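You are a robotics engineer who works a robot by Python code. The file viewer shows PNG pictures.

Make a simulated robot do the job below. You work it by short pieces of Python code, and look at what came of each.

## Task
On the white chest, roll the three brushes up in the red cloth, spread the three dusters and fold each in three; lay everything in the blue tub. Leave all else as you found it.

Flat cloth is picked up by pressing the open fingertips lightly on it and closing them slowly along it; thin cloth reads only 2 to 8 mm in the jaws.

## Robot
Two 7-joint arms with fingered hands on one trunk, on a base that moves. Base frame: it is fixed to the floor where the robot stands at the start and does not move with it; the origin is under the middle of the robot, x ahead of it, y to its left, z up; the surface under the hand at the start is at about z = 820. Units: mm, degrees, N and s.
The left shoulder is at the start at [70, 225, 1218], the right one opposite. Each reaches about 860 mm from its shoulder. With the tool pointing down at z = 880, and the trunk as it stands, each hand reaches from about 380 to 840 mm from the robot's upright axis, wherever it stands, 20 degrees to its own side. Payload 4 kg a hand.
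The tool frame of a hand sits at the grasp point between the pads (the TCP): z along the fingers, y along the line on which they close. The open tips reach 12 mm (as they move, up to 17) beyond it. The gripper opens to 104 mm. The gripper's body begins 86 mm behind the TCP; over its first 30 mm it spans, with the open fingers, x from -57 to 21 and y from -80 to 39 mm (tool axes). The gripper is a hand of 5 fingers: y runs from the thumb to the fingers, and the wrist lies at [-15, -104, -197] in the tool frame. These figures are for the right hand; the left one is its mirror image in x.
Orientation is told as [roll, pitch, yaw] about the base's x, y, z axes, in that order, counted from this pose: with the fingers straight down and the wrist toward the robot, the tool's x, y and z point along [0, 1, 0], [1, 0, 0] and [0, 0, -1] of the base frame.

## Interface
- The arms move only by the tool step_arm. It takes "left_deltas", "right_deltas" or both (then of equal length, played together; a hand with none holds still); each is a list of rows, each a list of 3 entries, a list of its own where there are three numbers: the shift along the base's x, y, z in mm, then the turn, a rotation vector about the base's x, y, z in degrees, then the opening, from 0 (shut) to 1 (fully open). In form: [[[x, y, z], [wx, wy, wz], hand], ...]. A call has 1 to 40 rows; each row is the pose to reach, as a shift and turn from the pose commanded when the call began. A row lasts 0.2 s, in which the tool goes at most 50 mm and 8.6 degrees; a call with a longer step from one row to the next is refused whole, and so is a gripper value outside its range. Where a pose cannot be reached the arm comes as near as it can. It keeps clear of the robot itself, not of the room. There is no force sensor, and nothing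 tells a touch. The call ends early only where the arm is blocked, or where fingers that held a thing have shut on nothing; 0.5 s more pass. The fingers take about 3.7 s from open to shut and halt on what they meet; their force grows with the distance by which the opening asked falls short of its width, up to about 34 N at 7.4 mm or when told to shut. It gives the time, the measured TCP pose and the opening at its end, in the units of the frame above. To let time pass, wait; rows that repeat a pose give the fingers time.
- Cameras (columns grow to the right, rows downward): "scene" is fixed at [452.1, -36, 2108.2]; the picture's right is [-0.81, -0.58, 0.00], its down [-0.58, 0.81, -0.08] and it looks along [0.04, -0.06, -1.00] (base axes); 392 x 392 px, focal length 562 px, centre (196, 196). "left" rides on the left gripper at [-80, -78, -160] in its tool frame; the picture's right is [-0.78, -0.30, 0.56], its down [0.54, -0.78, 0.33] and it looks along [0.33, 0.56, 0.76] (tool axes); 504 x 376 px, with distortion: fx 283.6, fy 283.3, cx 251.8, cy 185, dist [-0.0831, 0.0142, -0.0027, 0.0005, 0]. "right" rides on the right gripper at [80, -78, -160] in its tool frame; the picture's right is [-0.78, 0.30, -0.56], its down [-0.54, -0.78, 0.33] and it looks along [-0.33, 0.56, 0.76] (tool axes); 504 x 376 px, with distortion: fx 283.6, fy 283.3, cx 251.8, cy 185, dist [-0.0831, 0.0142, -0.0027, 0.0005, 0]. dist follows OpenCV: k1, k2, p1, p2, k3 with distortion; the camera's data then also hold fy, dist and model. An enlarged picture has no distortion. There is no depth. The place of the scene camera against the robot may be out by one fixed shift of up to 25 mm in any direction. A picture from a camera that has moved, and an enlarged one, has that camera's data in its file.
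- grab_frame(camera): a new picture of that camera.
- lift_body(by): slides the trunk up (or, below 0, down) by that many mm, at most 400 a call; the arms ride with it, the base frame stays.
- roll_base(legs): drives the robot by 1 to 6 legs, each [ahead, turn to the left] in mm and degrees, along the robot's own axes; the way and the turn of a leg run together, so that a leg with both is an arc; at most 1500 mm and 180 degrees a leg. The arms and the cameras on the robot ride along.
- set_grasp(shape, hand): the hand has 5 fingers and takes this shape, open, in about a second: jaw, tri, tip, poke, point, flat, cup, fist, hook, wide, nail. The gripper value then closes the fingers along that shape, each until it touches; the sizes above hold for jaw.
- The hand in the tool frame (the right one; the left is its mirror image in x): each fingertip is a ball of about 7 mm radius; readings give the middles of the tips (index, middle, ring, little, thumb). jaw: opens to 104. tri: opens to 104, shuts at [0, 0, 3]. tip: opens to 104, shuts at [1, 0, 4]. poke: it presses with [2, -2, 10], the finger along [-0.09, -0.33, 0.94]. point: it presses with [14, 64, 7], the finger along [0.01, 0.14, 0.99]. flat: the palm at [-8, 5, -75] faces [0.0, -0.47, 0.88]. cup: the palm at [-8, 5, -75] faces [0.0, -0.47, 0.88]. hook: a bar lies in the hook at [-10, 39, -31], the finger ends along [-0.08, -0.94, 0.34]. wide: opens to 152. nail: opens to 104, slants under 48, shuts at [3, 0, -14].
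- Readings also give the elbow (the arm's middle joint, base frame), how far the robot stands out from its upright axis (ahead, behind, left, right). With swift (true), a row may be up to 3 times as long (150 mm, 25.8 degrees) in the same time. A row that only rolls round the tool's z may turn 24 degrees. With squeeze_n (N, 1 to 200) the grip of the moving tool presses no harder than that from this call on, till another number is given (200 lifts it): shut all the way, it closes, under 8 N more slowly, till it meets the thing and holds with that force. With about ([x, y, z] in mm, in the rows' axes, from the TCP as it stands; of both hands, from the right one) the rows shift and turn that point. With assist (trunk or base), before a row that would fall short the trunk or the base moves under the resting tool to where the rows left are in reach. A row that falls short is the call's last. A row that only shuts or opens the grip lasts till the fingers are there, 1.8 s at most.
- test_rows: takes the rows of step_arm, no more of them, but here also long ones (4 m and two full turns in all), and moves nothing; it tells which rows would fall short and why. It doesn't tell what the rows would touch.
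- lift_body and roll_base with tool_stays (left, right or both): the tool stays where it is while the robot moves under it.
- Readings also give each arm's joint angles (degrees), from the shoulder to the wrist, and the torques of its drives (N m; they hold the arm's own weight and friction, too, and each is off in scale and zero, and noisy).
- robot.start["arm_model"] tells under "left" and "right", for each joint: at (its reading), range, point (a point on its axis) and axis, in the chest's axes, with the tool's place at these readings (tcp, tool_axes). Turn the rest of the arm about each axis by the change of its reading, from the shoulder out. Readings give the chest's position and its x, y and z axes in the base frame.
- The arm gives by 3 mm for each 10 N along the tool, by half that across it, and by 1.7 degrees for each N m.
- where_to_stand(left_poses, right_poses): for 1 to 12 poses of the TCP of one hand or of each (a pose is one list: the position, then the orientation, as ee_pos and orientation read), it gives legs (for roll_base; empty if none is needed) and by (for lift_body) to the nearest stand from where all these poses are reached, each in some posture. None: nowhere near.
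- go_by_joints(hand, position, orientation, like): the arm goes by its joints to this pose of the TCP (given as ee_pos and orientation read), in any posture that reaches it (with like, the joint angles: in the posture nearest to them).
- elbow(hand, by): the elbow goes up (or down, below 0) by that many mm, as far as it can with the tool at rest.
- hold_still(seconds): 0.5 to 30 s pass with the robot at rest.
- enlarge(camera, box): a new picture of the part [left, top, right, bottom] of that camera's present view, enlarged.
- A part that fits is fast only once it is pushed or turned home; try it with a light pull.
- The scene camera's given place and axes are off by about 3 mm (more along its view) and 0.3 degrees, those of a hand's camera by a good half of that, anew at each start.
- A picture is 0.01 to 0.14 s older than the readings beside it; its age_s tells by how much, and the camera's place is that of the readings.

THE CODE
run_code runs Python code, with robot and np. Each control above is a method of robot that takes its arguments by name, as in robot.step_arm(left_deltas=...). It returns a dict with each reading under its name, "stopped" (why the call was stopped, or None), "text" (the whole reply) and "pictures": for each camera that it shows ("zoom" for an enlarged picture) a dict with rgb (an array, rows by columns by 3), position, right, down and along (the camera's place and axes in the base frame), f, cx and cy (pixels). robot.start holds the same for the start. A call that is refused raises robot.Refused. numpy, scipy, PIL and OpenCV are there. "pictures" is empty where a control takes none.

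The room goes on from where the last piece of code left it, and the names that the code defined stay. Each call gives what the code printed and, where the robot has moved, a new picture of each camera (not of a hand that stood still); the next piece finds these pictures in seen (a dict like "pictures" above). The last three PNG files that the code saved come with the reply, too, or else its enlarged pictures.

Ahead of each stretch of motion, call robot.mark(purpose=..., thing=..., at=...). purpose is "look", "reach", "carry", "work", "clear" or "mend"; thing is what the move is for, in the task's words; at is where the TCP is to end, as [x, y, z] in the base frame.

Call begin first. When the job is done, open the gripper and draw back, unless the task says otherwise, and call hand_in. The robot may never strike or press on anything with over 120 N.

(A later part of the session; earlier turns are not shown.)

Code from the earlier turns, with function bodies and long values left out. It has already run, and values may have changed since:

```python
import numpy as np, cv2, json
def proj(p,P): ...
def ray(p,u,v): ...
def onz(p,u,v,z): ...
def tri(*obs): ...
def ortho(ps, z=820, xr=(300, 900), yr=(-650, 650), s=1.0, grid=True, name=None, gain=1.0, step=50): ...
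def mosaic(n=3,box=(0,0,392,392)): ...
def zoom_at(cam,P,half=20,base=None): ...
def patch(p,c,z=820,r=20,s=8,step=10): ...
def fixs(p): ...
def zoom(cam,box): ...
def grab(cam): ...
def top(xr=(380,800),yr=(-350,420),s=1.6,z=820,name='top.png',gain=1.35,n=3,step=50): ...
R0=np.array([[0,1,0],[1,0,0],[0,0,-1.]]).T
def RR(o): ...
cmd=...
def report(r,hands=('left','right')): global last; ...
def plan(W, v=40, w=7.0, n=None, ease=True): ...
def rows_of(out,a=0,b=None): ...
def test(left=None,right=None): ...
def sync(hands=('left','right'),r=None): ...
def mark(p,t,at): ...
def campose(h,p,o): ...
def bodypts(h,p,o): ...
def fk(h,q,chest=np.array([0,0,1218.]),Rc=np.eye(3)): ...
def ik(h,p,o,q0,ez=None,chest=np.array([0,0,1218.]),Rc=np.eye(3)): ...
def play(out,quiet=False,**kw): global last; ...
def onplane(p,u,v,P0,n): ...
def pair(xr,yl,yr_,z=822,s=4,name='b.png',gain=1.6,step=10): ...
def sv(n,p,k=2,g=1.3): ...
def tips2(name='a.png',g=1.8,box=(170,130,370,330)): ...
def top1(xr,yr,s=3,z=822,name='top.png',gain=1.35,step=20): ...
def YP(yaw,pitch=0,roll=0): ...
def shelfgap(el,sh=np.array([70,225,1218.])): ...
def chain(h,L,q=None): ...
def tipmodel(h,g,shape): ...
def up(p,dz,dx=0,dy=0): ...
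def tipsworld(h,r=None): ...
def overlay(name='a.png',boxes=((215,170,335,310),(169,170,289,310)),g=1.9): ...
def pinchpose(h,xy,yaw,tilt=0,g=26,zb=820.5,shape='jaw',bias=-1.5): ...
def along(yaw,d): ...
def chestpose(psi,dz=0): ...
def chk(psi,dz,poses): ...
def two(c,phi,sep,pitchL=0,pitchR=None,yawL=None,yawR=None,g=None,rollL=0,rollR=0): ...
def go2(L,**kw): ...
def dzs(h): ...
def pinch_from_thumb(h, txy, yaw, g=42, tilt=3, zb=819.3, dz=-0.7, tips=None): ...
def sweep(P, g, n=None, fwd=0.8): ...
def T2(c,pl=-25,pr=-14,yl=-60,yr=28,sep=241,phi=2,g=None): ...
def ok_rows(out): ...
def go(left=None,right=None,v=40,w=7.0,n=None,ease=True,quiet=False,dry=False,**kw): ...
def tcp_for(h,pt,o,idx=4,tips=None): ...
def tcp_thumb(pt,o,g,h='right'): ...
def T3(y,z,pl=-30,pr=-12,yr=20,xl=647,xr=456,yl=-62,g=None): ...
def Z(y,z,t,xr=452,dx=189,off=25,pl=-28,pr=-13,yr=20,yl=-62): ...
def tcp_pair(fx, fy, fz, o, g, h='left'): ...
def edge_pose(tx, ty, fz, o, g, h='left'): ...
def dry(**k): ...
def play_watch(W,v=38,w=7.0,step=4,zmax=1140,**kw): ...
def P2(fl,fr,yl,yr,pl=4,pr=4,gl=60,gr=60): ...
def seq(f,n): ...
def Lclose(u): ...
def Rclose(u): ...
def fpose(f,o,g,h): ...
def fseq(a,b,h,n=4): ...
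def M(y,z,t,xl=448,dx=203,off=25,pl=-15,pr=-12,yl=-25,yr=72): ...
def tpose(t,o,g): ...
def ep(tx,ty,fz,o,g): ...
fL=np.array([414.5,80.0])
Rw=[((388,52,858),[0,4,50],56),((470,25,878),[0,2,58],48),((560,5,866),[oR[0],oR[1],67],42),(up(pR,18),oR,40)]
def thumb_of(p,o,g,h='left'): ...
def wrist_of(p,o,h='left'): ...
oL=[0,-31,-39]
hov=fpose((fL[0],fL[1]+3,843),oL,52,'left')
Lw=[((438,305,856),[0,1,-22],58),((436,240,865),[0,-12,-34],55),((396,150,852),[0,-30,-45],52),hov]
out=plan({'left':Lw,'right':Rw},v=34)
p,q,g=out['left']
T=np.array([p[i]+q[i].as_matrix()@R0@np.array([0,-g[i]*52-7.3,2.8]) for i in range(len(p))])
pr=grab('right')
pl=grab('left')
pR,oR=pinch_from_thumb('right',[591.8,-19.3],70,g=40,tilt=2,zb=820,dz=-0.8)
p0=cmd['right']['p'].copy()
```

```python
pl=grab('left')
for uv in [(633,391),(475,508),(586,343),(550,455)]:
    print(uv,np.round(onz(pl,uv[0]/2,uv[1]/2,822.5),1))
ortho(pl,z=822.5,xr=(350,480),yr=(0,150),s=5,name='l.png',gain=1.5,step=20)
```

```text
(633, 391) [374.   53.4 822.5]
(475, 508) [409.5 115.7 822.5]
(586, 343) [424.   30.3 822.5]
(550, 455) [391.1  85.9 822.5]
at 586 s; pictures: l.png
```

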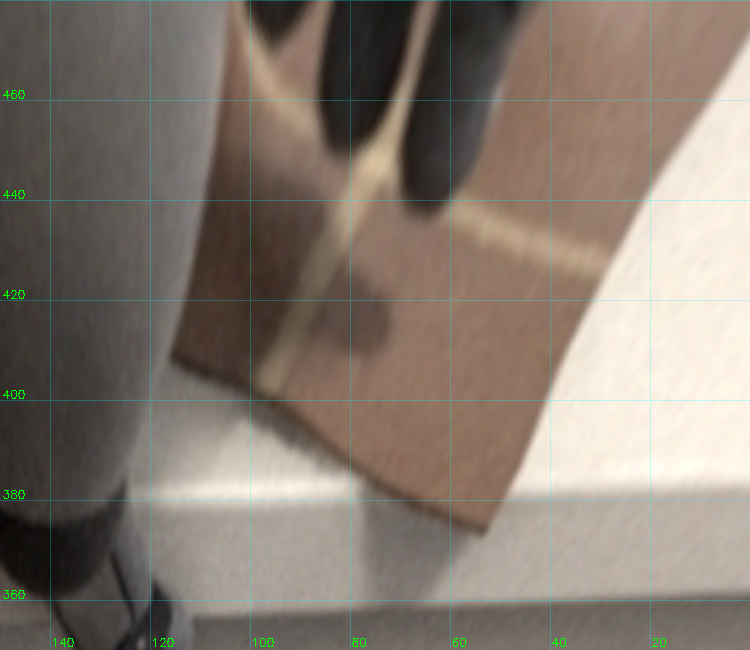

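```python
oL=[0,-34,-36]
A=((408.5,60,826.8),oL,46); B=((387,60,826.8),[0,-40,-35],34)
W1=[fpose((409.5,63,836),oL,48,'left'),fpose(*A,'left')]
W2=fseq(A,B,'left',4)
print([ (thumb_of(*w).round(),round(np.linalg.norm(wrist_of(w[0],w[1])-[70,225,1116]))) for w in W1+W2])
mark('reach','brown duster: near right corner',W1[-1][0])
go(left=W1,v=14)
print(tipsworld('left').round(1))
p0=cmd['right']['p'].copy()
mark('work','draw the near corner of the brown duster over the edge to pinch it',W2[-1][0])
go(left=W2,right=[(up(p0,0,-5*(i+1),0),None,None) for i in range(4)],n=7)
print(tipsworld('left').round(1))
sv('l.png',zoom('left',(160,130,400,310)))
```

```text
[(array([366.,  92., 802.]), 252), (array([366.,  88., 794.]), 259), (array([363.,  86., 794.]), 258), (array([360.,  84., 795.]), 258), (array([357.,  82., 796.]), 258), (array([354.,  80., 796.]), 259)]
left pos [384.2, 74.0, 814.2] err [-0.7 -0.   1.1] ori [0.3, -34.1, -36.3] gap 46.4 elbow [-21.0, 354.0, 826.0]
   tips [[-6.1, 30.0, 4.4], [11.6, 30.6, 4.0], [27.8, 30.9, -0.4], [42.3, 33.2, -12.6], [0.3, -30.9, 2.7]] q [-20.8, 24.1, -18.2, 139.7, 21.7, -40.0, -6.3]
[[402.6  52.9 827.3]
 [413.3  67.1 828.1]
 [421.   81.4 832. ]
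 [425.6  96.  843.4]
 [365.   88.5 794.6]]
left pos [367.8, 69.7, 814.9] err [-0.5 -0.4  0.7] ori [0.2, -40.1, -35.3] gap 33.8 elbow [-56.0, 355.0, 839.0]
   tips [[-6.3, 25.0, 3.4], [10.8, 26.0, 4.2], [27.2, 25.4, -0.6], [43.4, 26.3, -11.9], [0.2, -24.7, 3.5]] q [-27.8, 24.3, -18.6, 139.7, 20.2, -27.9, -8.6]
right pos [560.8, -4.8, 858.7] err [-0.4 -0.6 -0.1] ori [-1.8, -0.4, 69.9] gap 5.4 elbow [371.0, -364.0, 1121.0]
   tips [[5.6, 8.7, 3.4], [-11.4, 7.4, 3.5], [-28.2, 4.6, 0.4], [-42.3, 7.2, -10.8], [0.3, -4.5, 0.0]] q [91.8, 28.4, -103.2, 90.0, 97.4, -40.5, -12.2]
[[381.6  52.2 828.4]
 [392.5  65.5 828.5]
 [399.   80.9 831.8]
 [402.9  97.9 841.1]
 [354.3  79.5 796.3]]
at 589 s; pictures: scene, right, left, l.png
```

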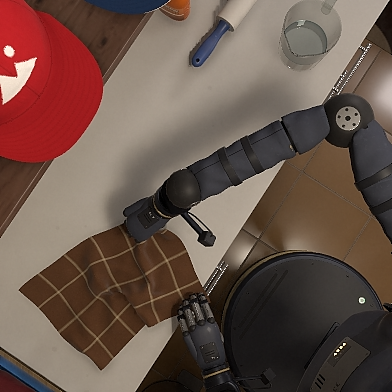

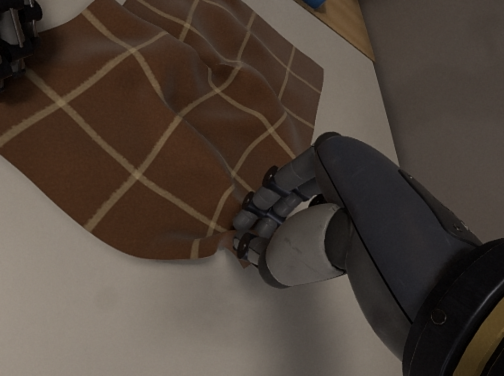

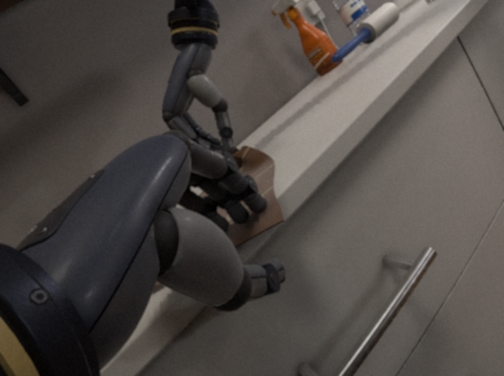

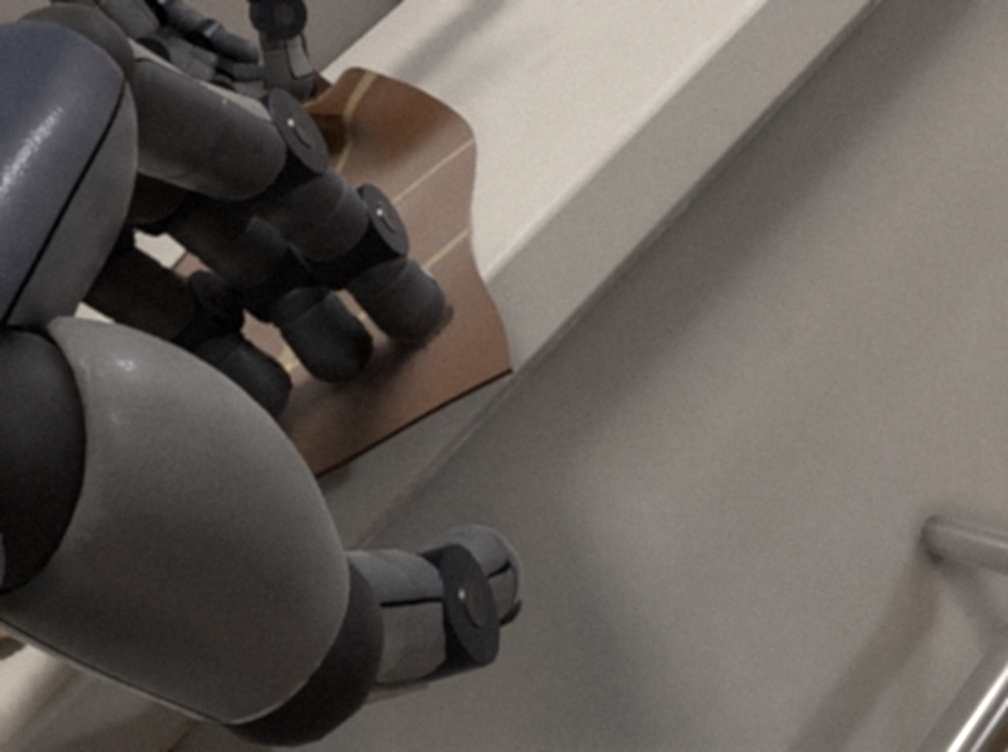

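```python
C=((385,60,826.8),[0,-52,-34],10); D=((384,60,826.8),[0,-52,-34],3)
W=fseq(B,C,'left',5)
mark('work','pinch the near right corner of the brown duster',W[-1][0])
go(left=W,n=9,squeeze_n=14)
w=fpose(*D,'left')
go(left=[(w[0],w[1],0)],n=4,ease=False,squeeze_n=14)
print(tipsworld('left').round(1))
sv('l.png',zoom('left',(160,130,400,310)))
```

```text
left pos [374.0, 63.0, 820.6] err [-0.8 -0.9  1.1] ori [0.3, -52.1, -34.1] gap 12.1 elbow [-63.9, 362.0, 846.0]
   tips [[-5.9, 11.4, 2.9], [10.6, 11.7, 2.9], [27.0, 9.7, -0.1], [42.0, 11.1, -12.4], [-1.4, -4.2, -0.2]] q [-29.7, 25.8, -21.3, 133.6, 20.8, -7.1, -11.0]
left pos [375.0, 61.8, 823.6] err [-0.6 -0.9  1.3] ori [0.5, -52.2, -34.2] gap 4.3 elbow [-63.0, 360.0, 845.0]
   tips [[-6.5, 10.1, 3.5], [12.2, 10.3, 3.7], [27.8, 6.9, 0.3], [42.6, 6.7, -11.9], [-0.4, -4.0, 1.1]] q [-29.4, 25.4, -21.3, 134.0, 20.6, -7.8, -11.0]
[[378.8  51.4 829.4]
 [389.4  66.8 829.5]
 [394.2  82.4 829. ]
 [394.3 100.1 836.4]
 [373.5  62.4 819.8]]
at 593 s; pictures: scene, left, l.png
```

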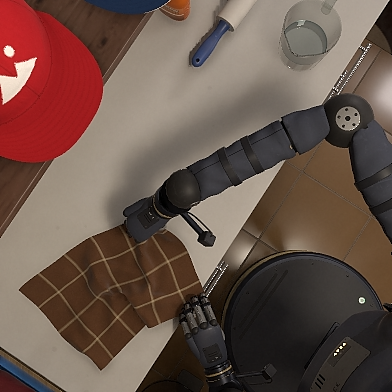

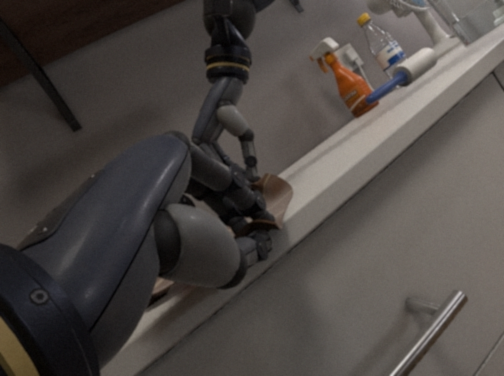

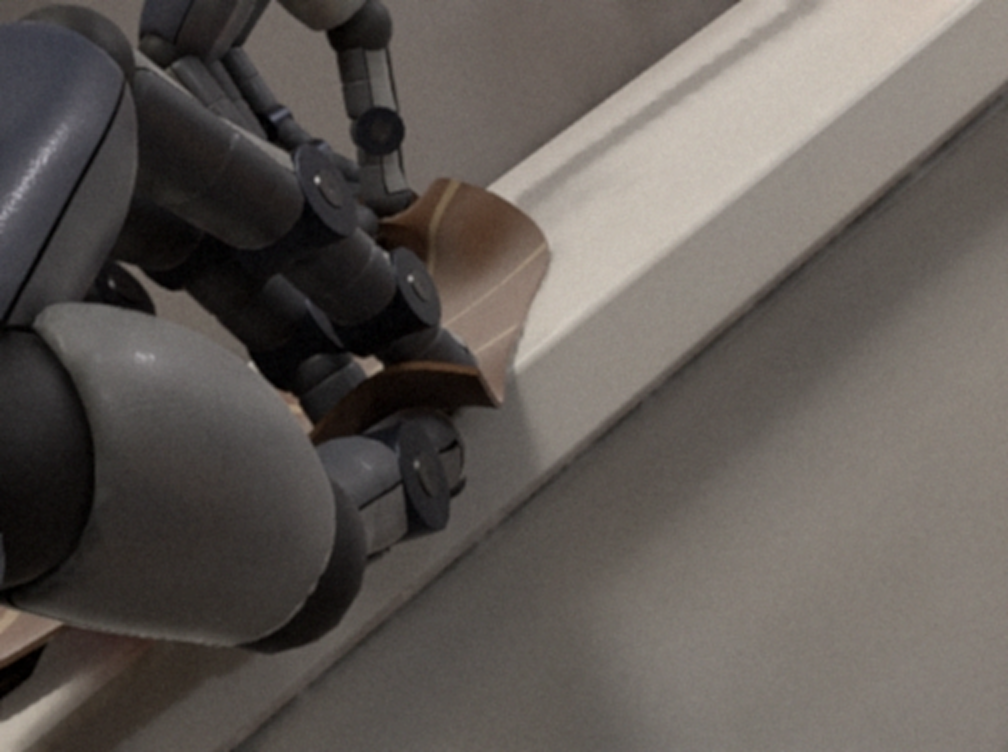

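```python
L=[(((379,60,836),[0,-50,-34],None),((566,-3,864),None,None)),
   (((412,52,852),[0,-41,-33],None),((602,10,872),[-1,-4,70],None)),
   (((442,40,872),[0,-31,-32],None),((636,32,880),[0,-8,71],None)),
   M(15,935,(1,-.8),xl=452,dx=198,off=21,pl=-19,yl=-29),
   M(-15,985,(.7,-1),xl=452,dx=199,off=21,pl=-16,yl=-28)]
for a,b in L: print(round(np.linalg.norm(np.array(a[0])-np.array(b[0]))),round(np.linalg.norm(wrist_of(a[0],a[1])-[70,225,1116])))
print(chk(0,-100,{'left':[(a[0],a[1]) for a,b in L]}))
mark('work','spread the brown duster: lift its right end so the pleat falls out',L[-1][0][0])
go2(L,v=[12,22,24,26,26])
ps=top(xr=(330,780),yr=(-160,420),s=1.6,name='top.png')
```

```text
199 272
196 259
194 263
199 275
200 298
[('l', [-28, 24, -20, 137, 20, -15, -10], 0.0, [-58, 352, 841]), ('l', [-17, 16, -20, 139, 16, -39, -6], 0.0, [-6, 312, 808]), ('l', [-2, 9, -22, 139, 13, -65, -2], 0.0, [78, 272, 791]), ('l', [20, -3, -27, 136, 6, -99, 5], 0.0, [199, 199, 815]), ('l', [32, -11, -30, 132, 2, -112, 8], 0.0, [254, 152, 854])]
left pos [451.8, -15.6, 985.0] err [-0.2 -0.6 -0. ] ori [0.1, -16.3, -27.9] gap 3.6 elbow [315.0, 258.0, 898.0]
   tips [[-7.4, 10.2, 3.8], [11.2, 8.8, 2.8], [27.6, 3.8, -0.9], [41.7, 5.8, -11.8], [0.0, -3.6, 1.2]] q [45.9, 7.8, -42.0, 132.1, 20.1, -107.2, 34.0]
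right pos [650.9, -2.9, 967.6] err [-0.1  0.1 -0.2] ori [-0.3, -11.9, 72.0] gap 5.2 elbow [380.0, -340.0, 1118.0]
   tips [[5.6, 8.7, 3.4], [-11.4, 7.4, 3.5], [-28.2, 4.6, 0.4], [-42.3, 7.2, -10.8], [0.3, -4.5, 0.0]] q [90.2, 24.1, -85.8, 67.1, 115.7, -52.0, -37.6]
at 596 s; pictures: scene, right, left, top.png
```

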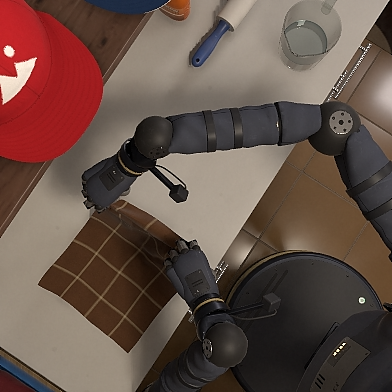

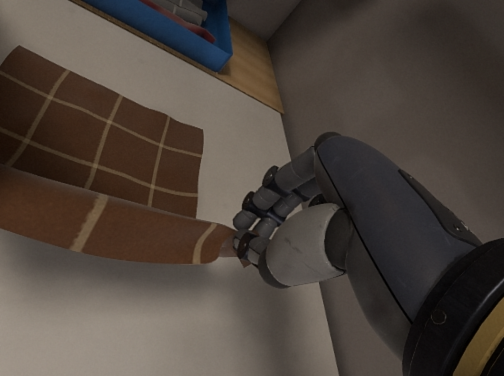

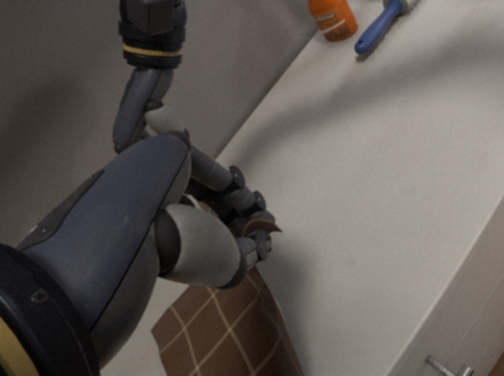

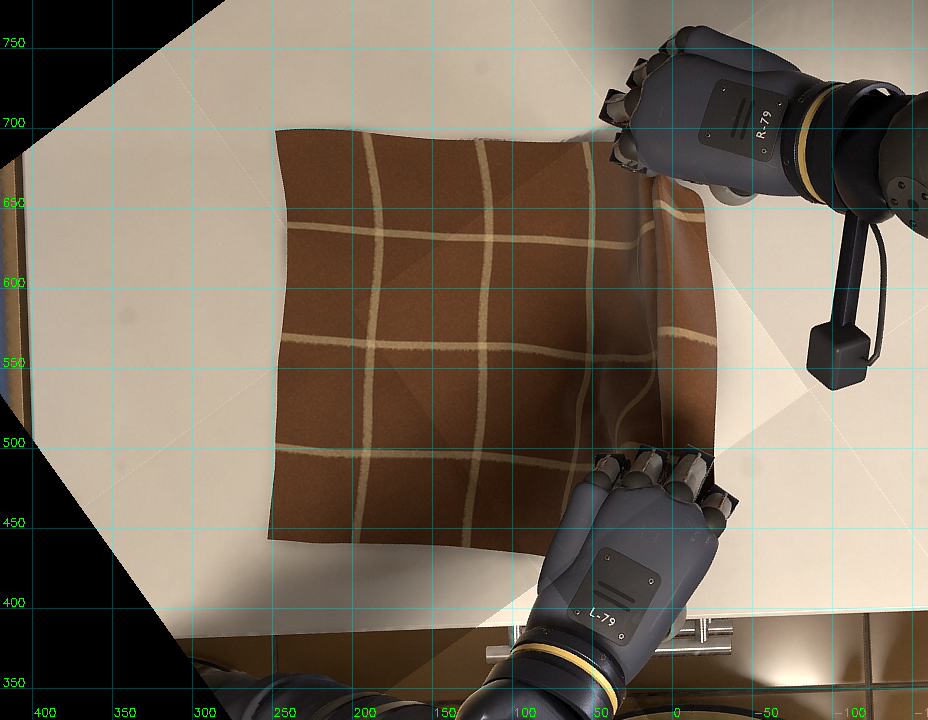

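```python
L=[M(-85,950,(1,-.8),xl=450,dx=200,off=21,pl=-18,yl=-27),
   M(-158,878,(1,-.3),xl=448,dx=201,off=21,pl=-24,yl=-24,pr=-9),
   M(-195,836,(1,0),xl=447,dx=202,off=21,pl=-28,yl=-22,pr=-6)]
mark('work','spread the brown duster flat on the chest',L[-1][0][0])
go2(L,v=26)
ps=top(xr=(330,780),yr=(-300,280),s=1.6,name='top.png')
```

```text
left pos [446.1, -195.5, 836.2] err [-0.9 -0.5  0.2] ori [0.2, -28.2, -22.2] gap 3.6 elbow [303.0, 188.0, 885.0]
   tips [[-7.4, 10.2, 3.8], [11.2, 8.8, 2.8], [27.6, 3.8, -0.9], [41.7, 5.8, -11.8], [0.0, -3.6, 1.2]] q [44.9, -3.1, -83.1, 103.7, -15.3, -84.0, 68.4]
right pos [648.9, -174.5, 836.1] err [-0.1 -0.5  0.1] ori [0.0, -5.8, 72.0] gap 5.2 elbow [338.0, -411.0, 1061.0]
   tips [[5.6, 8.7, 3.4], [-11.4, 7.4, 3.5], [-28.2, 4.6, 0.4], [-42.3, 7.2, -10.8], [0.3, -4.5, 0.0]] q [78.0, 37.9, -85.6, 63.0, 119.2, -56.5, -59.9]
at 599 s; pictures: scene, right, left, top.png
```

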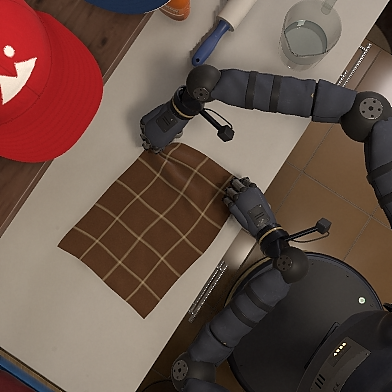

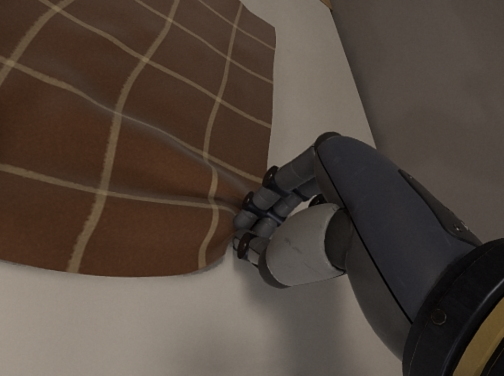

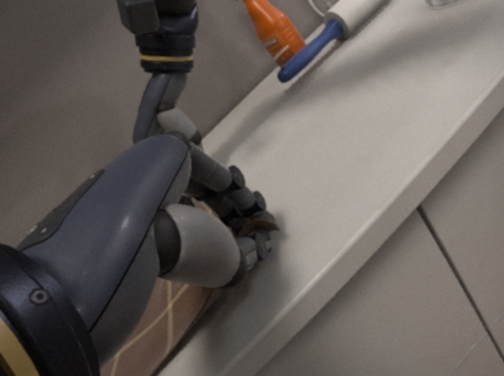

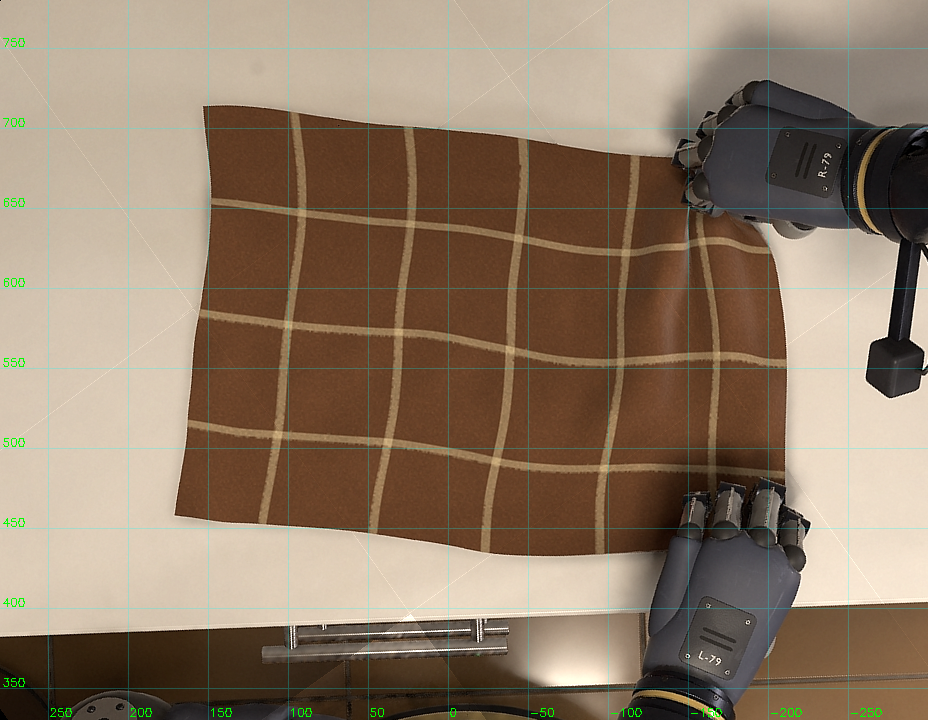

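```python
ang=-4.5; O=np.array([455,171.]); U=np.array([np.cos(np.radians(ang)),np.sin(np.radians(ang))]); V=np.array([-U[1],U[0]])
def Mc(y,z,t,ul=21,du=201,pl=-15,pr=-8,yl=-25,yr=72,o1=-5,o2=30):
    t=np.array(t,float); t/=np.linalg.norm(t); v=y-164
    a=O+U*ul+V*(v+o1*t[0]); b=O+U*(ul+du)+V*(v+o2*t[0])
    return ((a[0],a[1],z+o1*t[1]),[0,pl,yl+ang],None),((b[0],b[1],z+o2*t[1]),[0,pr,yr+ang],None)
L=[Mc(-108,935,(1,-1),pl=-19,yl=-21),Mc(24,1041,(0,-1)),Mc(97,1011,(-.3,-1)),Mc(147,965,(-.4,-1)),Mc(182,926,(-.5,-1),yl=-28)]
for a,b in L: print(np.round(a[0]),np.round(b[0]),round(np.linalg.norm(wrist_of(a[0],a[1])-[70,225,1116])))
print(chk(0,-100,{'left':[(a[0],a[1]) for a,b in L]}))
mark('work','fold the brown duster in three: first crease',L[-1][0][0])
go2(L,v=26)
ps=top(xr=(330,780),yr=(-160,320),s=1.8,name='top.png')
sv('r.png',grab('right')); sv('l.png',grab('left'))
```

```text
[ 454. -105.  939.] [657. -96. 914.] 348
[ 465.   30. 1046.] [ 665.   14. 1011.] 306
[ 471.  104. 1016.] [670.  78. 982.] 285
[475. 154. 970.] [674. 126. 937.] 281
[478. 190. 930.] [677. 158. 899.] 295
[('l', [54, 6, -66, 122, 12, -97, 55], 0.0, [342, 243, 931]), ('l', [62, 21, -39, 130, 44, -105, 42], 0.0, [353, 332, 985]), ('l', [51, 34, -30, 134, 49, -96, 34], 0.0, [297, 403, 957]), ('l', [37, 44, -22, 135, 51, -85, 26], 0.0, [230, 449, 935]), ('l', [24, 50, -16, 133, 55, -73, 16], 0.0, [176, 476, 931])]
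left pos [477.5, 188.9, 930.6] err [-0.  -0.6  0.1] ori [0.2, -15.1, -32.7] gap 3.4 elbow [175.0, 504.0, 974.0]
   tips [[-7.4, 10.2, 3.8], [11.2, 8.8, 2.8], [27.6, 3.8, -0.9], [41.7, 5.8, -11.8], [0.0, -3.6, 1.2]] q [30.7, 59.0, -25.7, 132.6, 56.5, -65.0, 21.7]
right pos [675.7, 158.0, 898.4] err [-1.  -0.2 -0.8] ori [0.1, -8.2, 67.8] gap 5.2 elbow [394.0, -158.0, 1093.0]
   tips [[5.6, 8.7, 3.4], [-11.4, 7.4, 3.5], [-28.2, 4.6, 0.4], [-42.3, 7.2, -10.8], [0.3, -4.5, 0.0]] q [85.6, -8.0, -88.0, 32.9, 110.7, -48.7, -36.8]
at 604 s; pictures: scene, right, left, top.png, r.png, l.png
```

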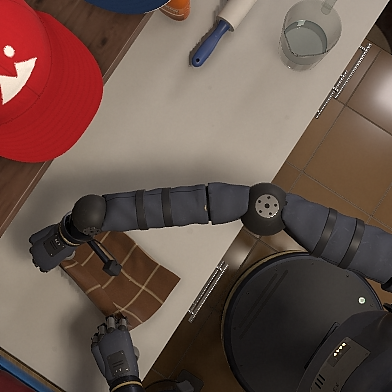

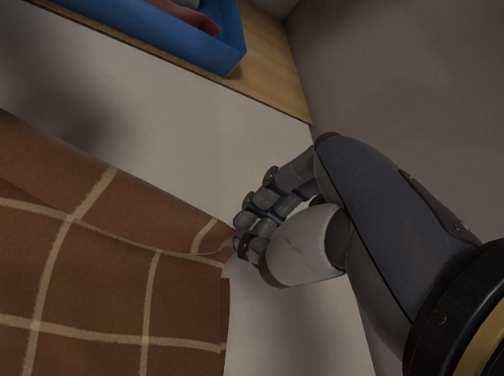

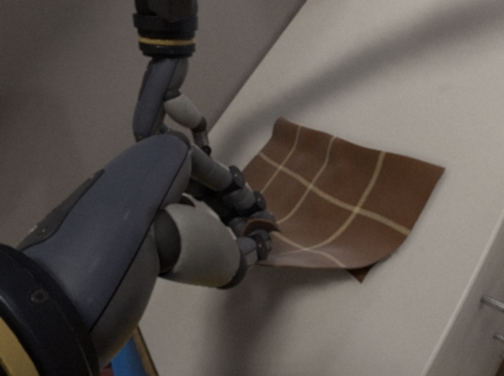

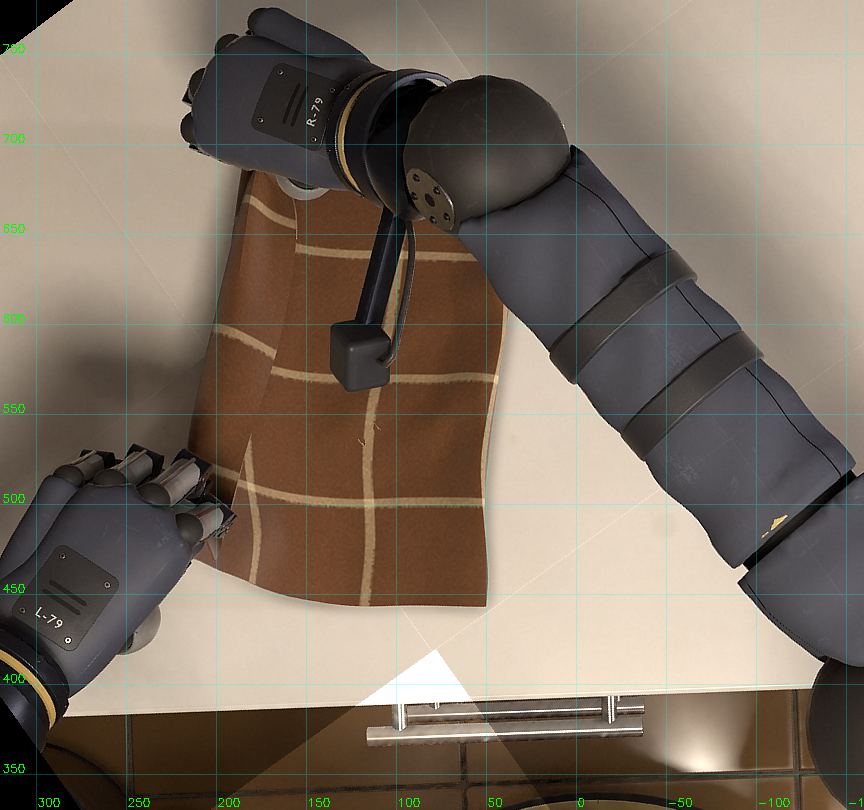

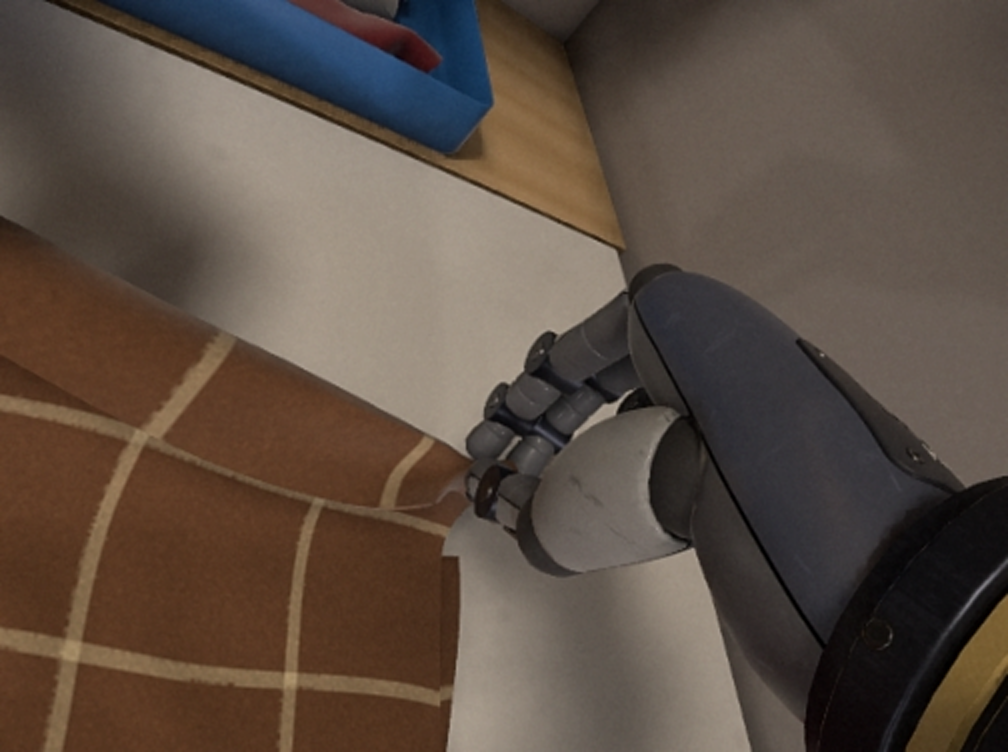

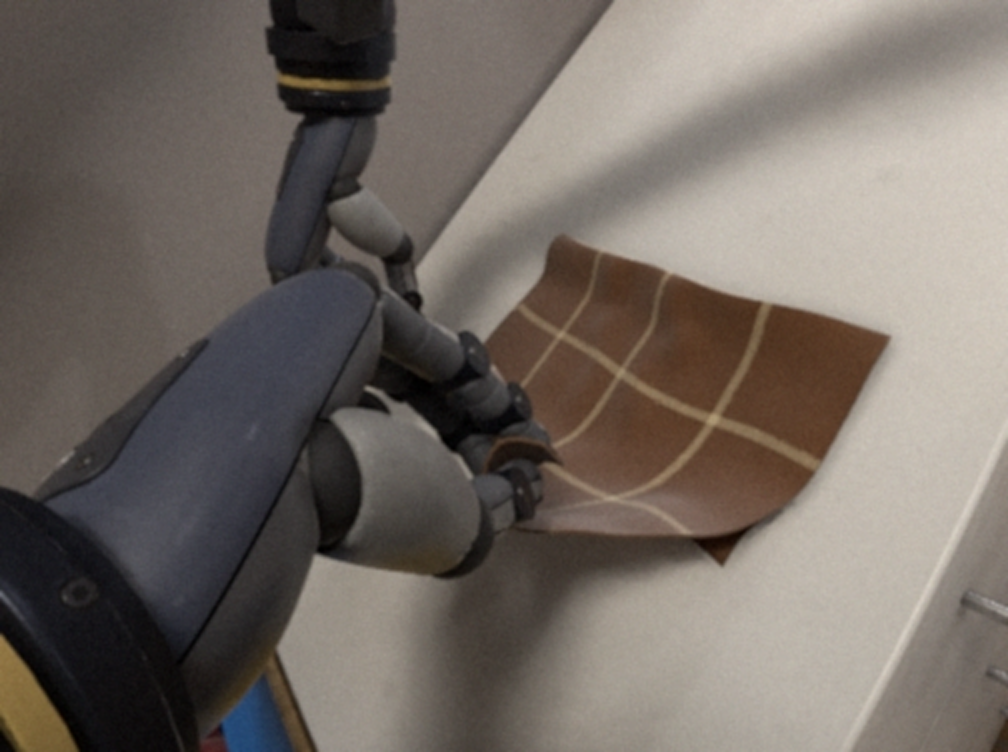

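```python
L=[Mc(162,922,(0,-1),yl=-28,pr=-4,du=202),Mc(112,900,(.6,-1),yl=-26,pr=4,du=203),Mc(69,850,(1,0),yl=-22,pl=-22,pr=12,du=204)]
for a,b in L: print(np.round(a[0]),np.round(b[0]),round(np.linalg.norm(wrist_of(a[0],a[1])-[70,225,1116])))
mark('work','fold the brown duster in three: second crease and top layer',L[-1][0][0])
go2(L,v=18)
ps=top(xr=(330,780),yr=(-160,320),s=1.8,name='top.png')
sv('r.png',grab('right')); sv('l.png',grab('left'))
```

```text
[476. 167. 927.] [677. 152. 892.] 290
[472. 115. 904.] [675. 117. 874.] 284
[468.  70. 850.] [674.  89. 850.] 288
of 10 rows: right hand would fall short: row 9, 10 (row 9: the arm is stretched; short by 8.0 mm and 2.0 degrees; no clear posture reaches the last pose from here; it does with the base 100.0 mm ahead and 0.0 to the left; it does with the tool turned by [28.0, -11.0, 0.0] degrees about the base axes; with assist the robot looks for a place from which the rows are in reach)
left fingertips at the last pose, as now bent (base frame): [[474.0, 58.0, 850.0], [481.0, 75.0, 851.0], [484.0, 93.0, 852.0], [487.0, 106.0, 863.0], [466.0, 70.0, 848.0]]
right fingertips at the last pose, as now bent (base frame): [[671.0, 98.0, 844.0], [687.0, 91.0, 845.0], [702.0, 82.0, 849.0], [716.0, 81.0, 860.0], [671.0, 85.0, 
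Traceback (most recent call last):
  File "code194", line 4, in <module>
    go2(L,v=18)
    ~~~^^^^^^^^
  File "code62", line 5, in go2
    def go2(L,**kw): return go(left=[a for a,b in L],right=[b for a,b in L],**kw)
                            ~~^^^^^^^^^^^^^^^^^^^^^^^^^^^^^^^^^^^^^^^^^^^^^^^^^^^
  File "code96", line 11, in go
    if not good: raise RuntimeError('not in reach; nothing moved')
                 ^^^^^^^^^^^^^^^^^^^^^^^^^^^^^^^^^^^^^^^^^^^^^^^^^
RuntimeError: not in reach; nothing moved
at 604 s; pictures: scene
```

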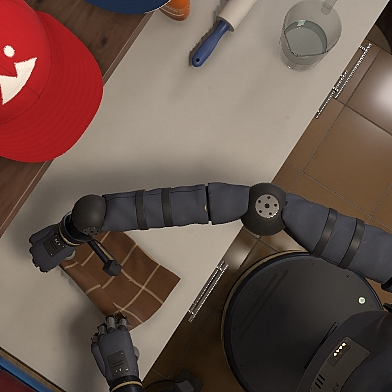

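```python
for pr_,yr_ in [(8,68),(6,66),(4,66),(2,66),(0,64)]:
    L=[Mc(162,922,(0,-1),yl=-28,pr=-6,du=202,yr=(72*2+yr_)/3),Mc(112,900,(.6,-1),yl=-26,pr=pr_/2-2,du=203,yr=(72+2*yr_)/3),Mc(69,850,(1,0),yl=-22,pl=-22,pr=pr_,du=204,yr=yr_)]
    out=plan({'left':[a for a,b in L],'right':[b for a,b in L]},18)
    r=robot.test_rows(**rows_of(out)); good='every row is in reach' in r['text']
    print(pr_,yr_,good,round(np.linalg.norm(wrist_of(L[-1][1][0],L[-1][1][1],'right')-[70,-225,1116])))
    if good: break
assert good
go2(L,v=18)
ps=top(xr=(330,780),yr=(-160,320),s=1.8,name='top.png')
sv('r.png',grab('right')); sv('l.png',grab('left'))
```

```text
8 68 True 634
left pos [467.4, 69.3, 850.2] err [-0.7 -0.4  0.2] ori [0.1, -22.0, -26.5] gap 3.6 elbow [188.0, 410.0, 870.0]
   tips [[-7.4, 10.2, 3.8], [11.2, 8.8, 2.8], [27.6, 3.8, -0.9], [41.7, 5.8, -11.8], [0.0, -3.6, 1.2]] q [22.8, 36.5, -44.3, 133.9, 12.1, -68.0, 37.3]
right pos [673.9, 88.2, 849.6] err [-0.3 -0.3 -0.4] ori [-0.1, 7.9, 63.7] gap 5.2 elbow [392.0, -153.0, 1089.0]
   tips [[5.6, 8.7, 3.4], [-11.4, 7.4, 3.5], [-28.2, 4.6, 0.4], [-42.3, 7.2, -10.8], [0.3, -4.5, 0.0]] q [85.2, -9.0, -93.3, 26.8, 105.3, -59.2, -32.5]
at 607 s; pictures: scene, right, left, top.png, r.png, l.png
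```

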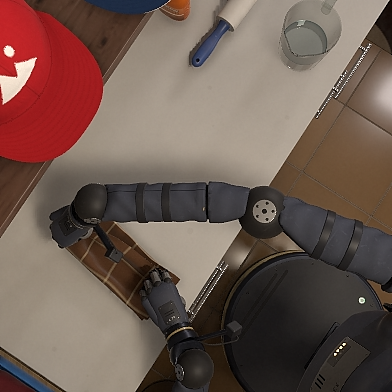

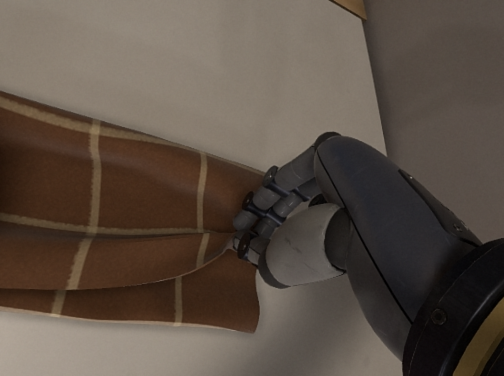

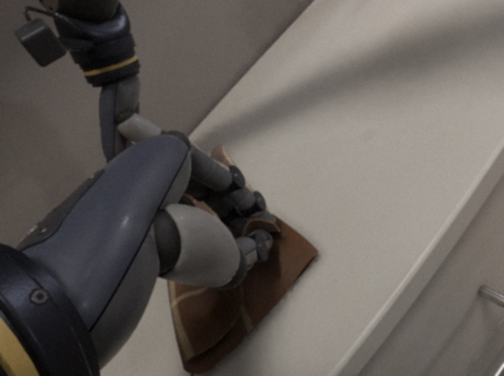

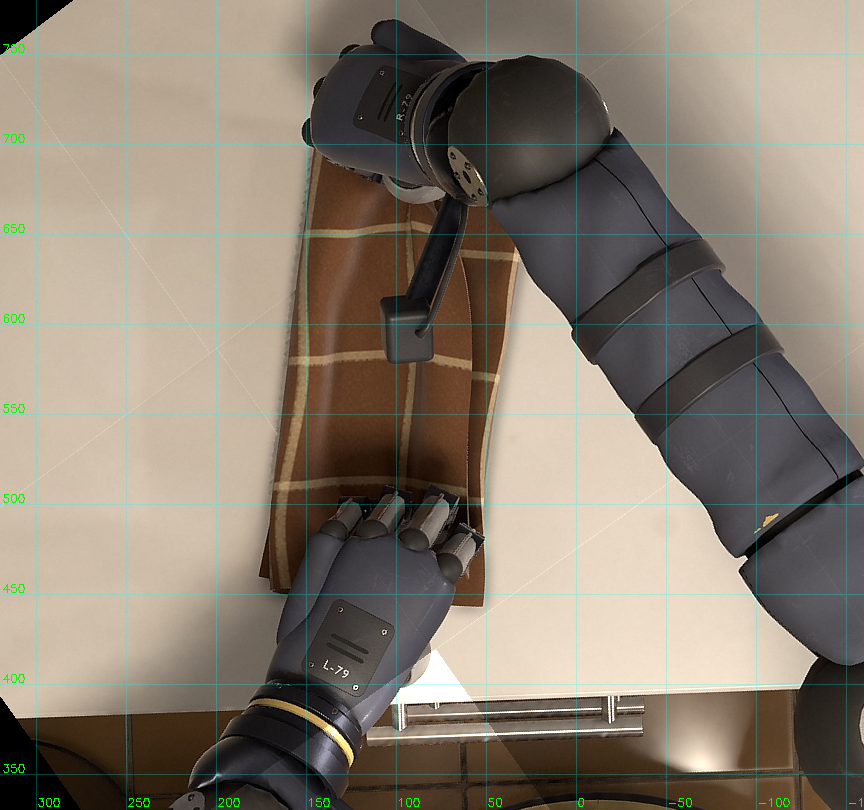

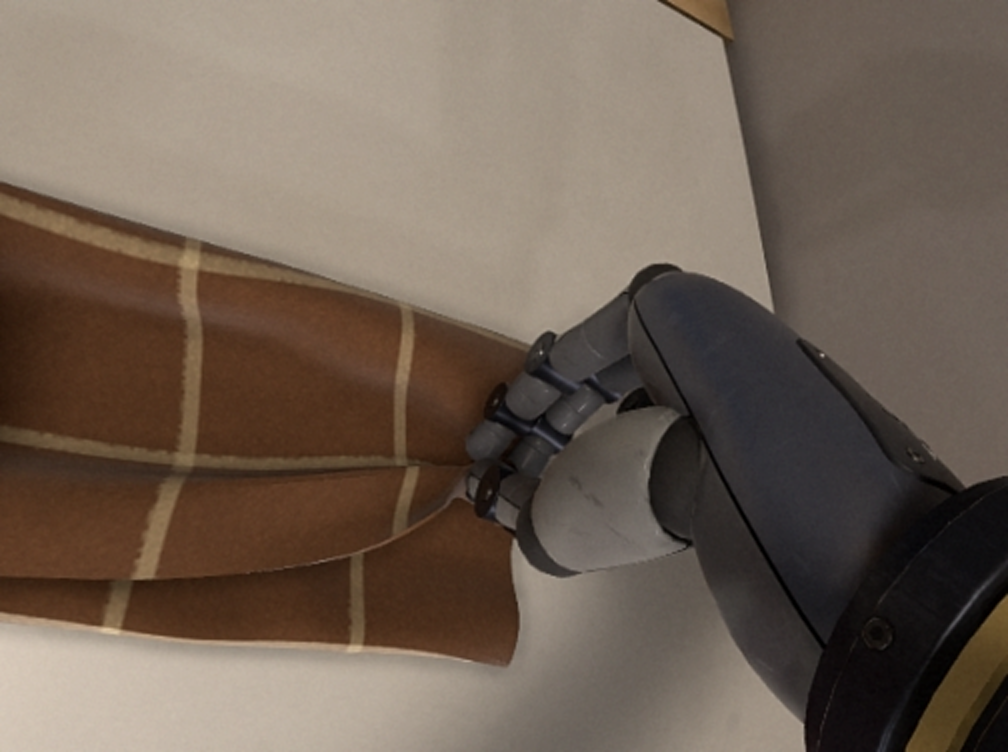

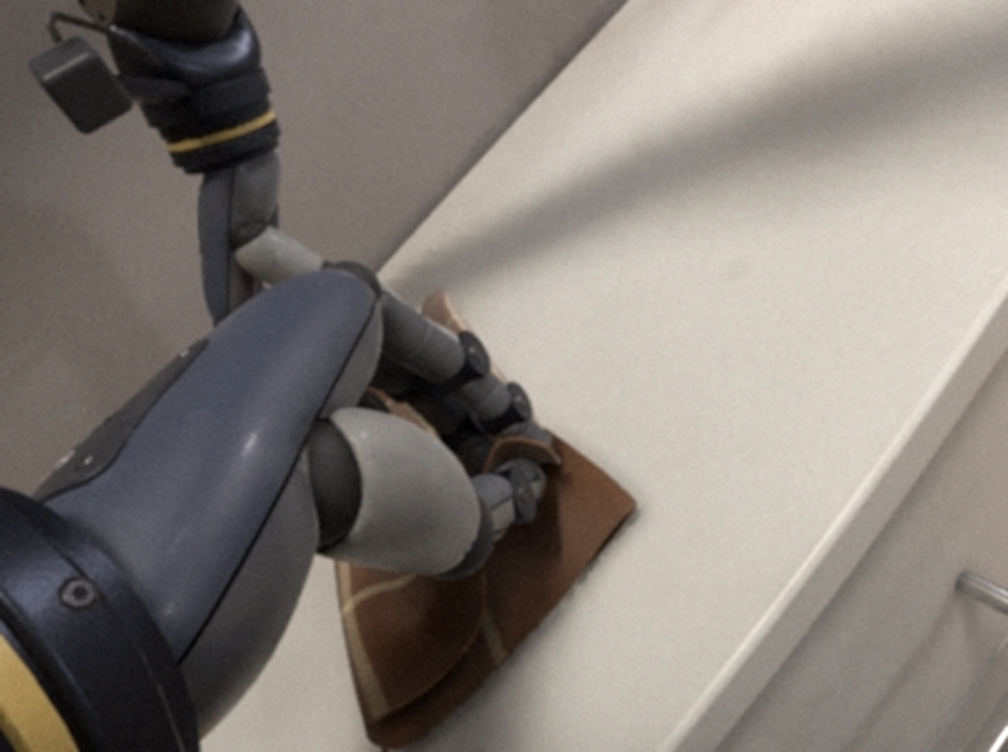

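```python
sv('r.png',zoom('right',(150,190,350,340)),g=1.6); sv('l.png',zoom('left',(160,170,400,350)),g=1.6)
```

```text
at 607 s; pictures: r.png, l.png
```

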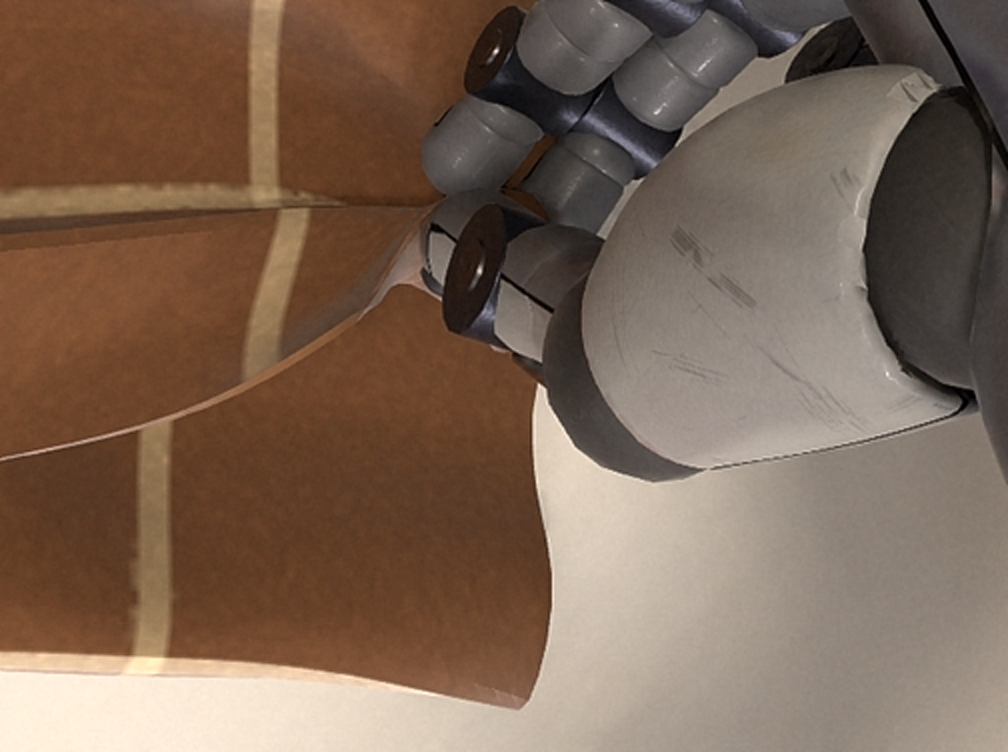

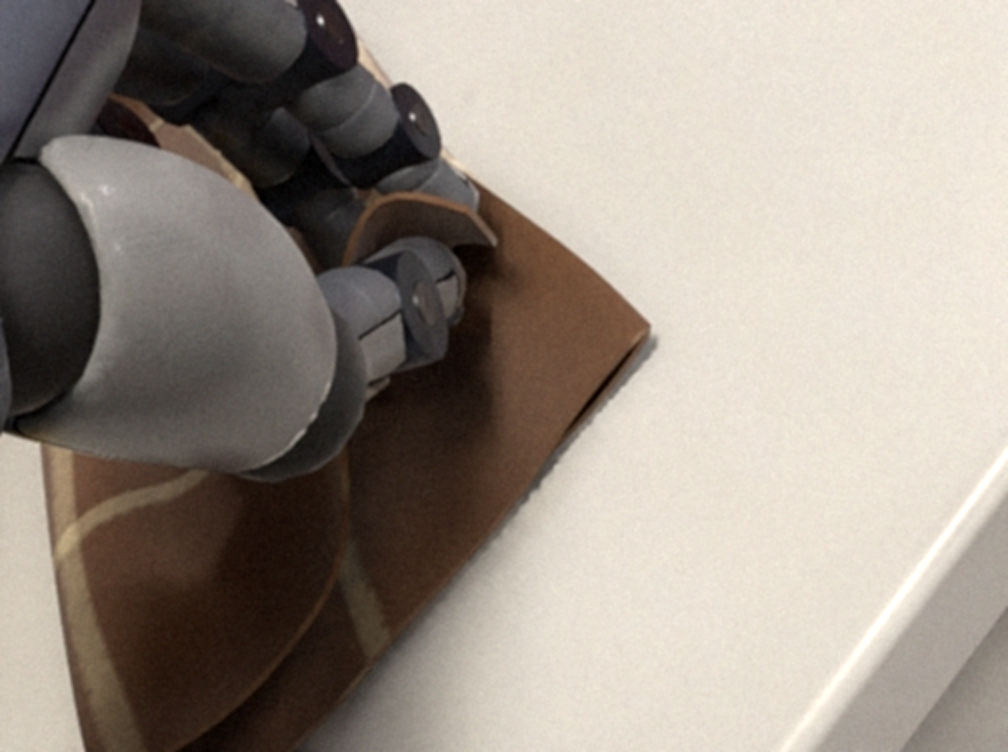

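```python
og=[0,-27,-12]
Lw=[((467,67,844),[0,-32,-27],None),((464,67,845),None,20),tpose((432,77,836),[0,-40,-26],32),tpose((376,102,834),[0,-50,-20],46),tpose((367,116,810),[0,-43,-15],76),tpose((368,128,803),og,104)]
Rw=[((673,80,846),[0,7,63.5],None),((673,77,849),None,22),((670,68,870),[0,2,64],34),((650,30,905),[0,-8,65],40),((620,-25,925),[0,-15,66],40),((600,-60,930),[0,-18,66],40)]
print([ (thumb_of(*w).round(),round(np.linalg.norm(wrist_of(w[0],w[1])-[70,225,1116]))) for w in Lw[2:]])
out=plan({'left':Lw,'right':Rw},v=[8,10,20,28,28,28]); p,q,g=out['left']
print(np.array([np.r_[p[i]+q[i].as_matrix()@R0@np.array([0,-g[i]*52-7.3,2.8]),p[i]+q[i].as_matrix()@R0@np.array([2.5,g[i]*52+7.3,3.9])] for i in range(len(p))]).round())
go(left=Lw,right=Rw,v=[8,10,20,28,28,28],dry=True)
```

```text
[(array([432.,  77., 836.]), 271), (array([376., 102., 834.]), 247), (array([367., 116., 810.]), 242), (array([368., 128., 803.]), 239)]
[[463.  71. 842. 476.  67. 847.]
 [463.  69. 838. 475.  65. 845.]
 [460.  70. 836. 477.  64. 846.]
 [458.  71. 835. 478.  63. 848.]
 [455.  72. 834. 479.  62. 849.]
 [452.  73. 833. 480.  62. 851.]
 [444.  75. 835. 475.  62. 858.]
 [431.  77. 836. 465.  63. 866.]
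 [405.  87. 836. 441.  74. 872.]
 [379. 100. 835. 417.  88. 878.]
 [375. 105. 833. 416.  93. 880.]
 [373. 108. 829. 419.  95. 880.]
 [371. 110. 823. 422.  97. 877.]
 [369. 113. 818. 426.  98. 875.]
 [368. 115. 813. 430. 100. 872.]
 [366. 117. 809. 435. 102. 870.]
 [365. 120. 807. 441. 103. 867.]
 [365. 122. 805. 449. 105. 864.]
 [366. 125. 804. 458. 106. 861.]
 [367. 127. 803. 468. 108. 858.]
 [368. 128. 803. 473. 108. 856.]]
ok
at 607 s; pictures: scene
```

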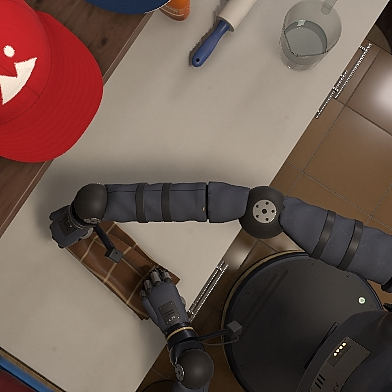

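```python
Lw[0]=((467,67,845),[0,-32,-27],None); Lw[1]=((464,67,847),None,20); Lw[2]=tpose((432,77,837),[0,-40,-26],32)
mark('clear','let go of the folded brown duster',Lw[-1][0])
go(left=Lw,right=Rw,v=[8,10,20,28,28,28])
p=top1((350,740),(-20,240),s=2.6,name='top.png')
sv('r.png',grab('right')); sv('l.png',grab('left'))
```

```text
left pos [418.4, 117.1, 832.5] err [-0.2 -0.1 -0. ] ori [0.1, -27.1, -12.3] gap 96.3 elbow [70.0, 394.0, 832.0]
   tips [[-6.6, 58.6, 3.1], [11.3, 59.1, 3.6], [28.5, 59.7, 0.7], [43.0, 55.9, -17.9], [0.2, -58.9, 1.7]] q [-3.1, 32.7, -34.8, 143.5, -13.1, -67.2, 39.9]
right pos [600.0, -60.4, 929.8] err [ 0.  -0.4 -0.2] ori [0.0, -17.6, 65.9] gap 40.5 elbow [329.0, -431.0, 1100.0]
   tips [[5.7, 27.2, 4.1], [-10.9, 26.5, 3.7], [-28.4, 27.1, 0.2], [-41.5, 28.6, -12.6], [-1.9, -28.0, 3.5]] q [86.3, 42.2, -89.9, 90.5, 111.3, -36.7, -29.9]
at 615 s; pictures: scene, right, left, top.png, r.png, l.png
```

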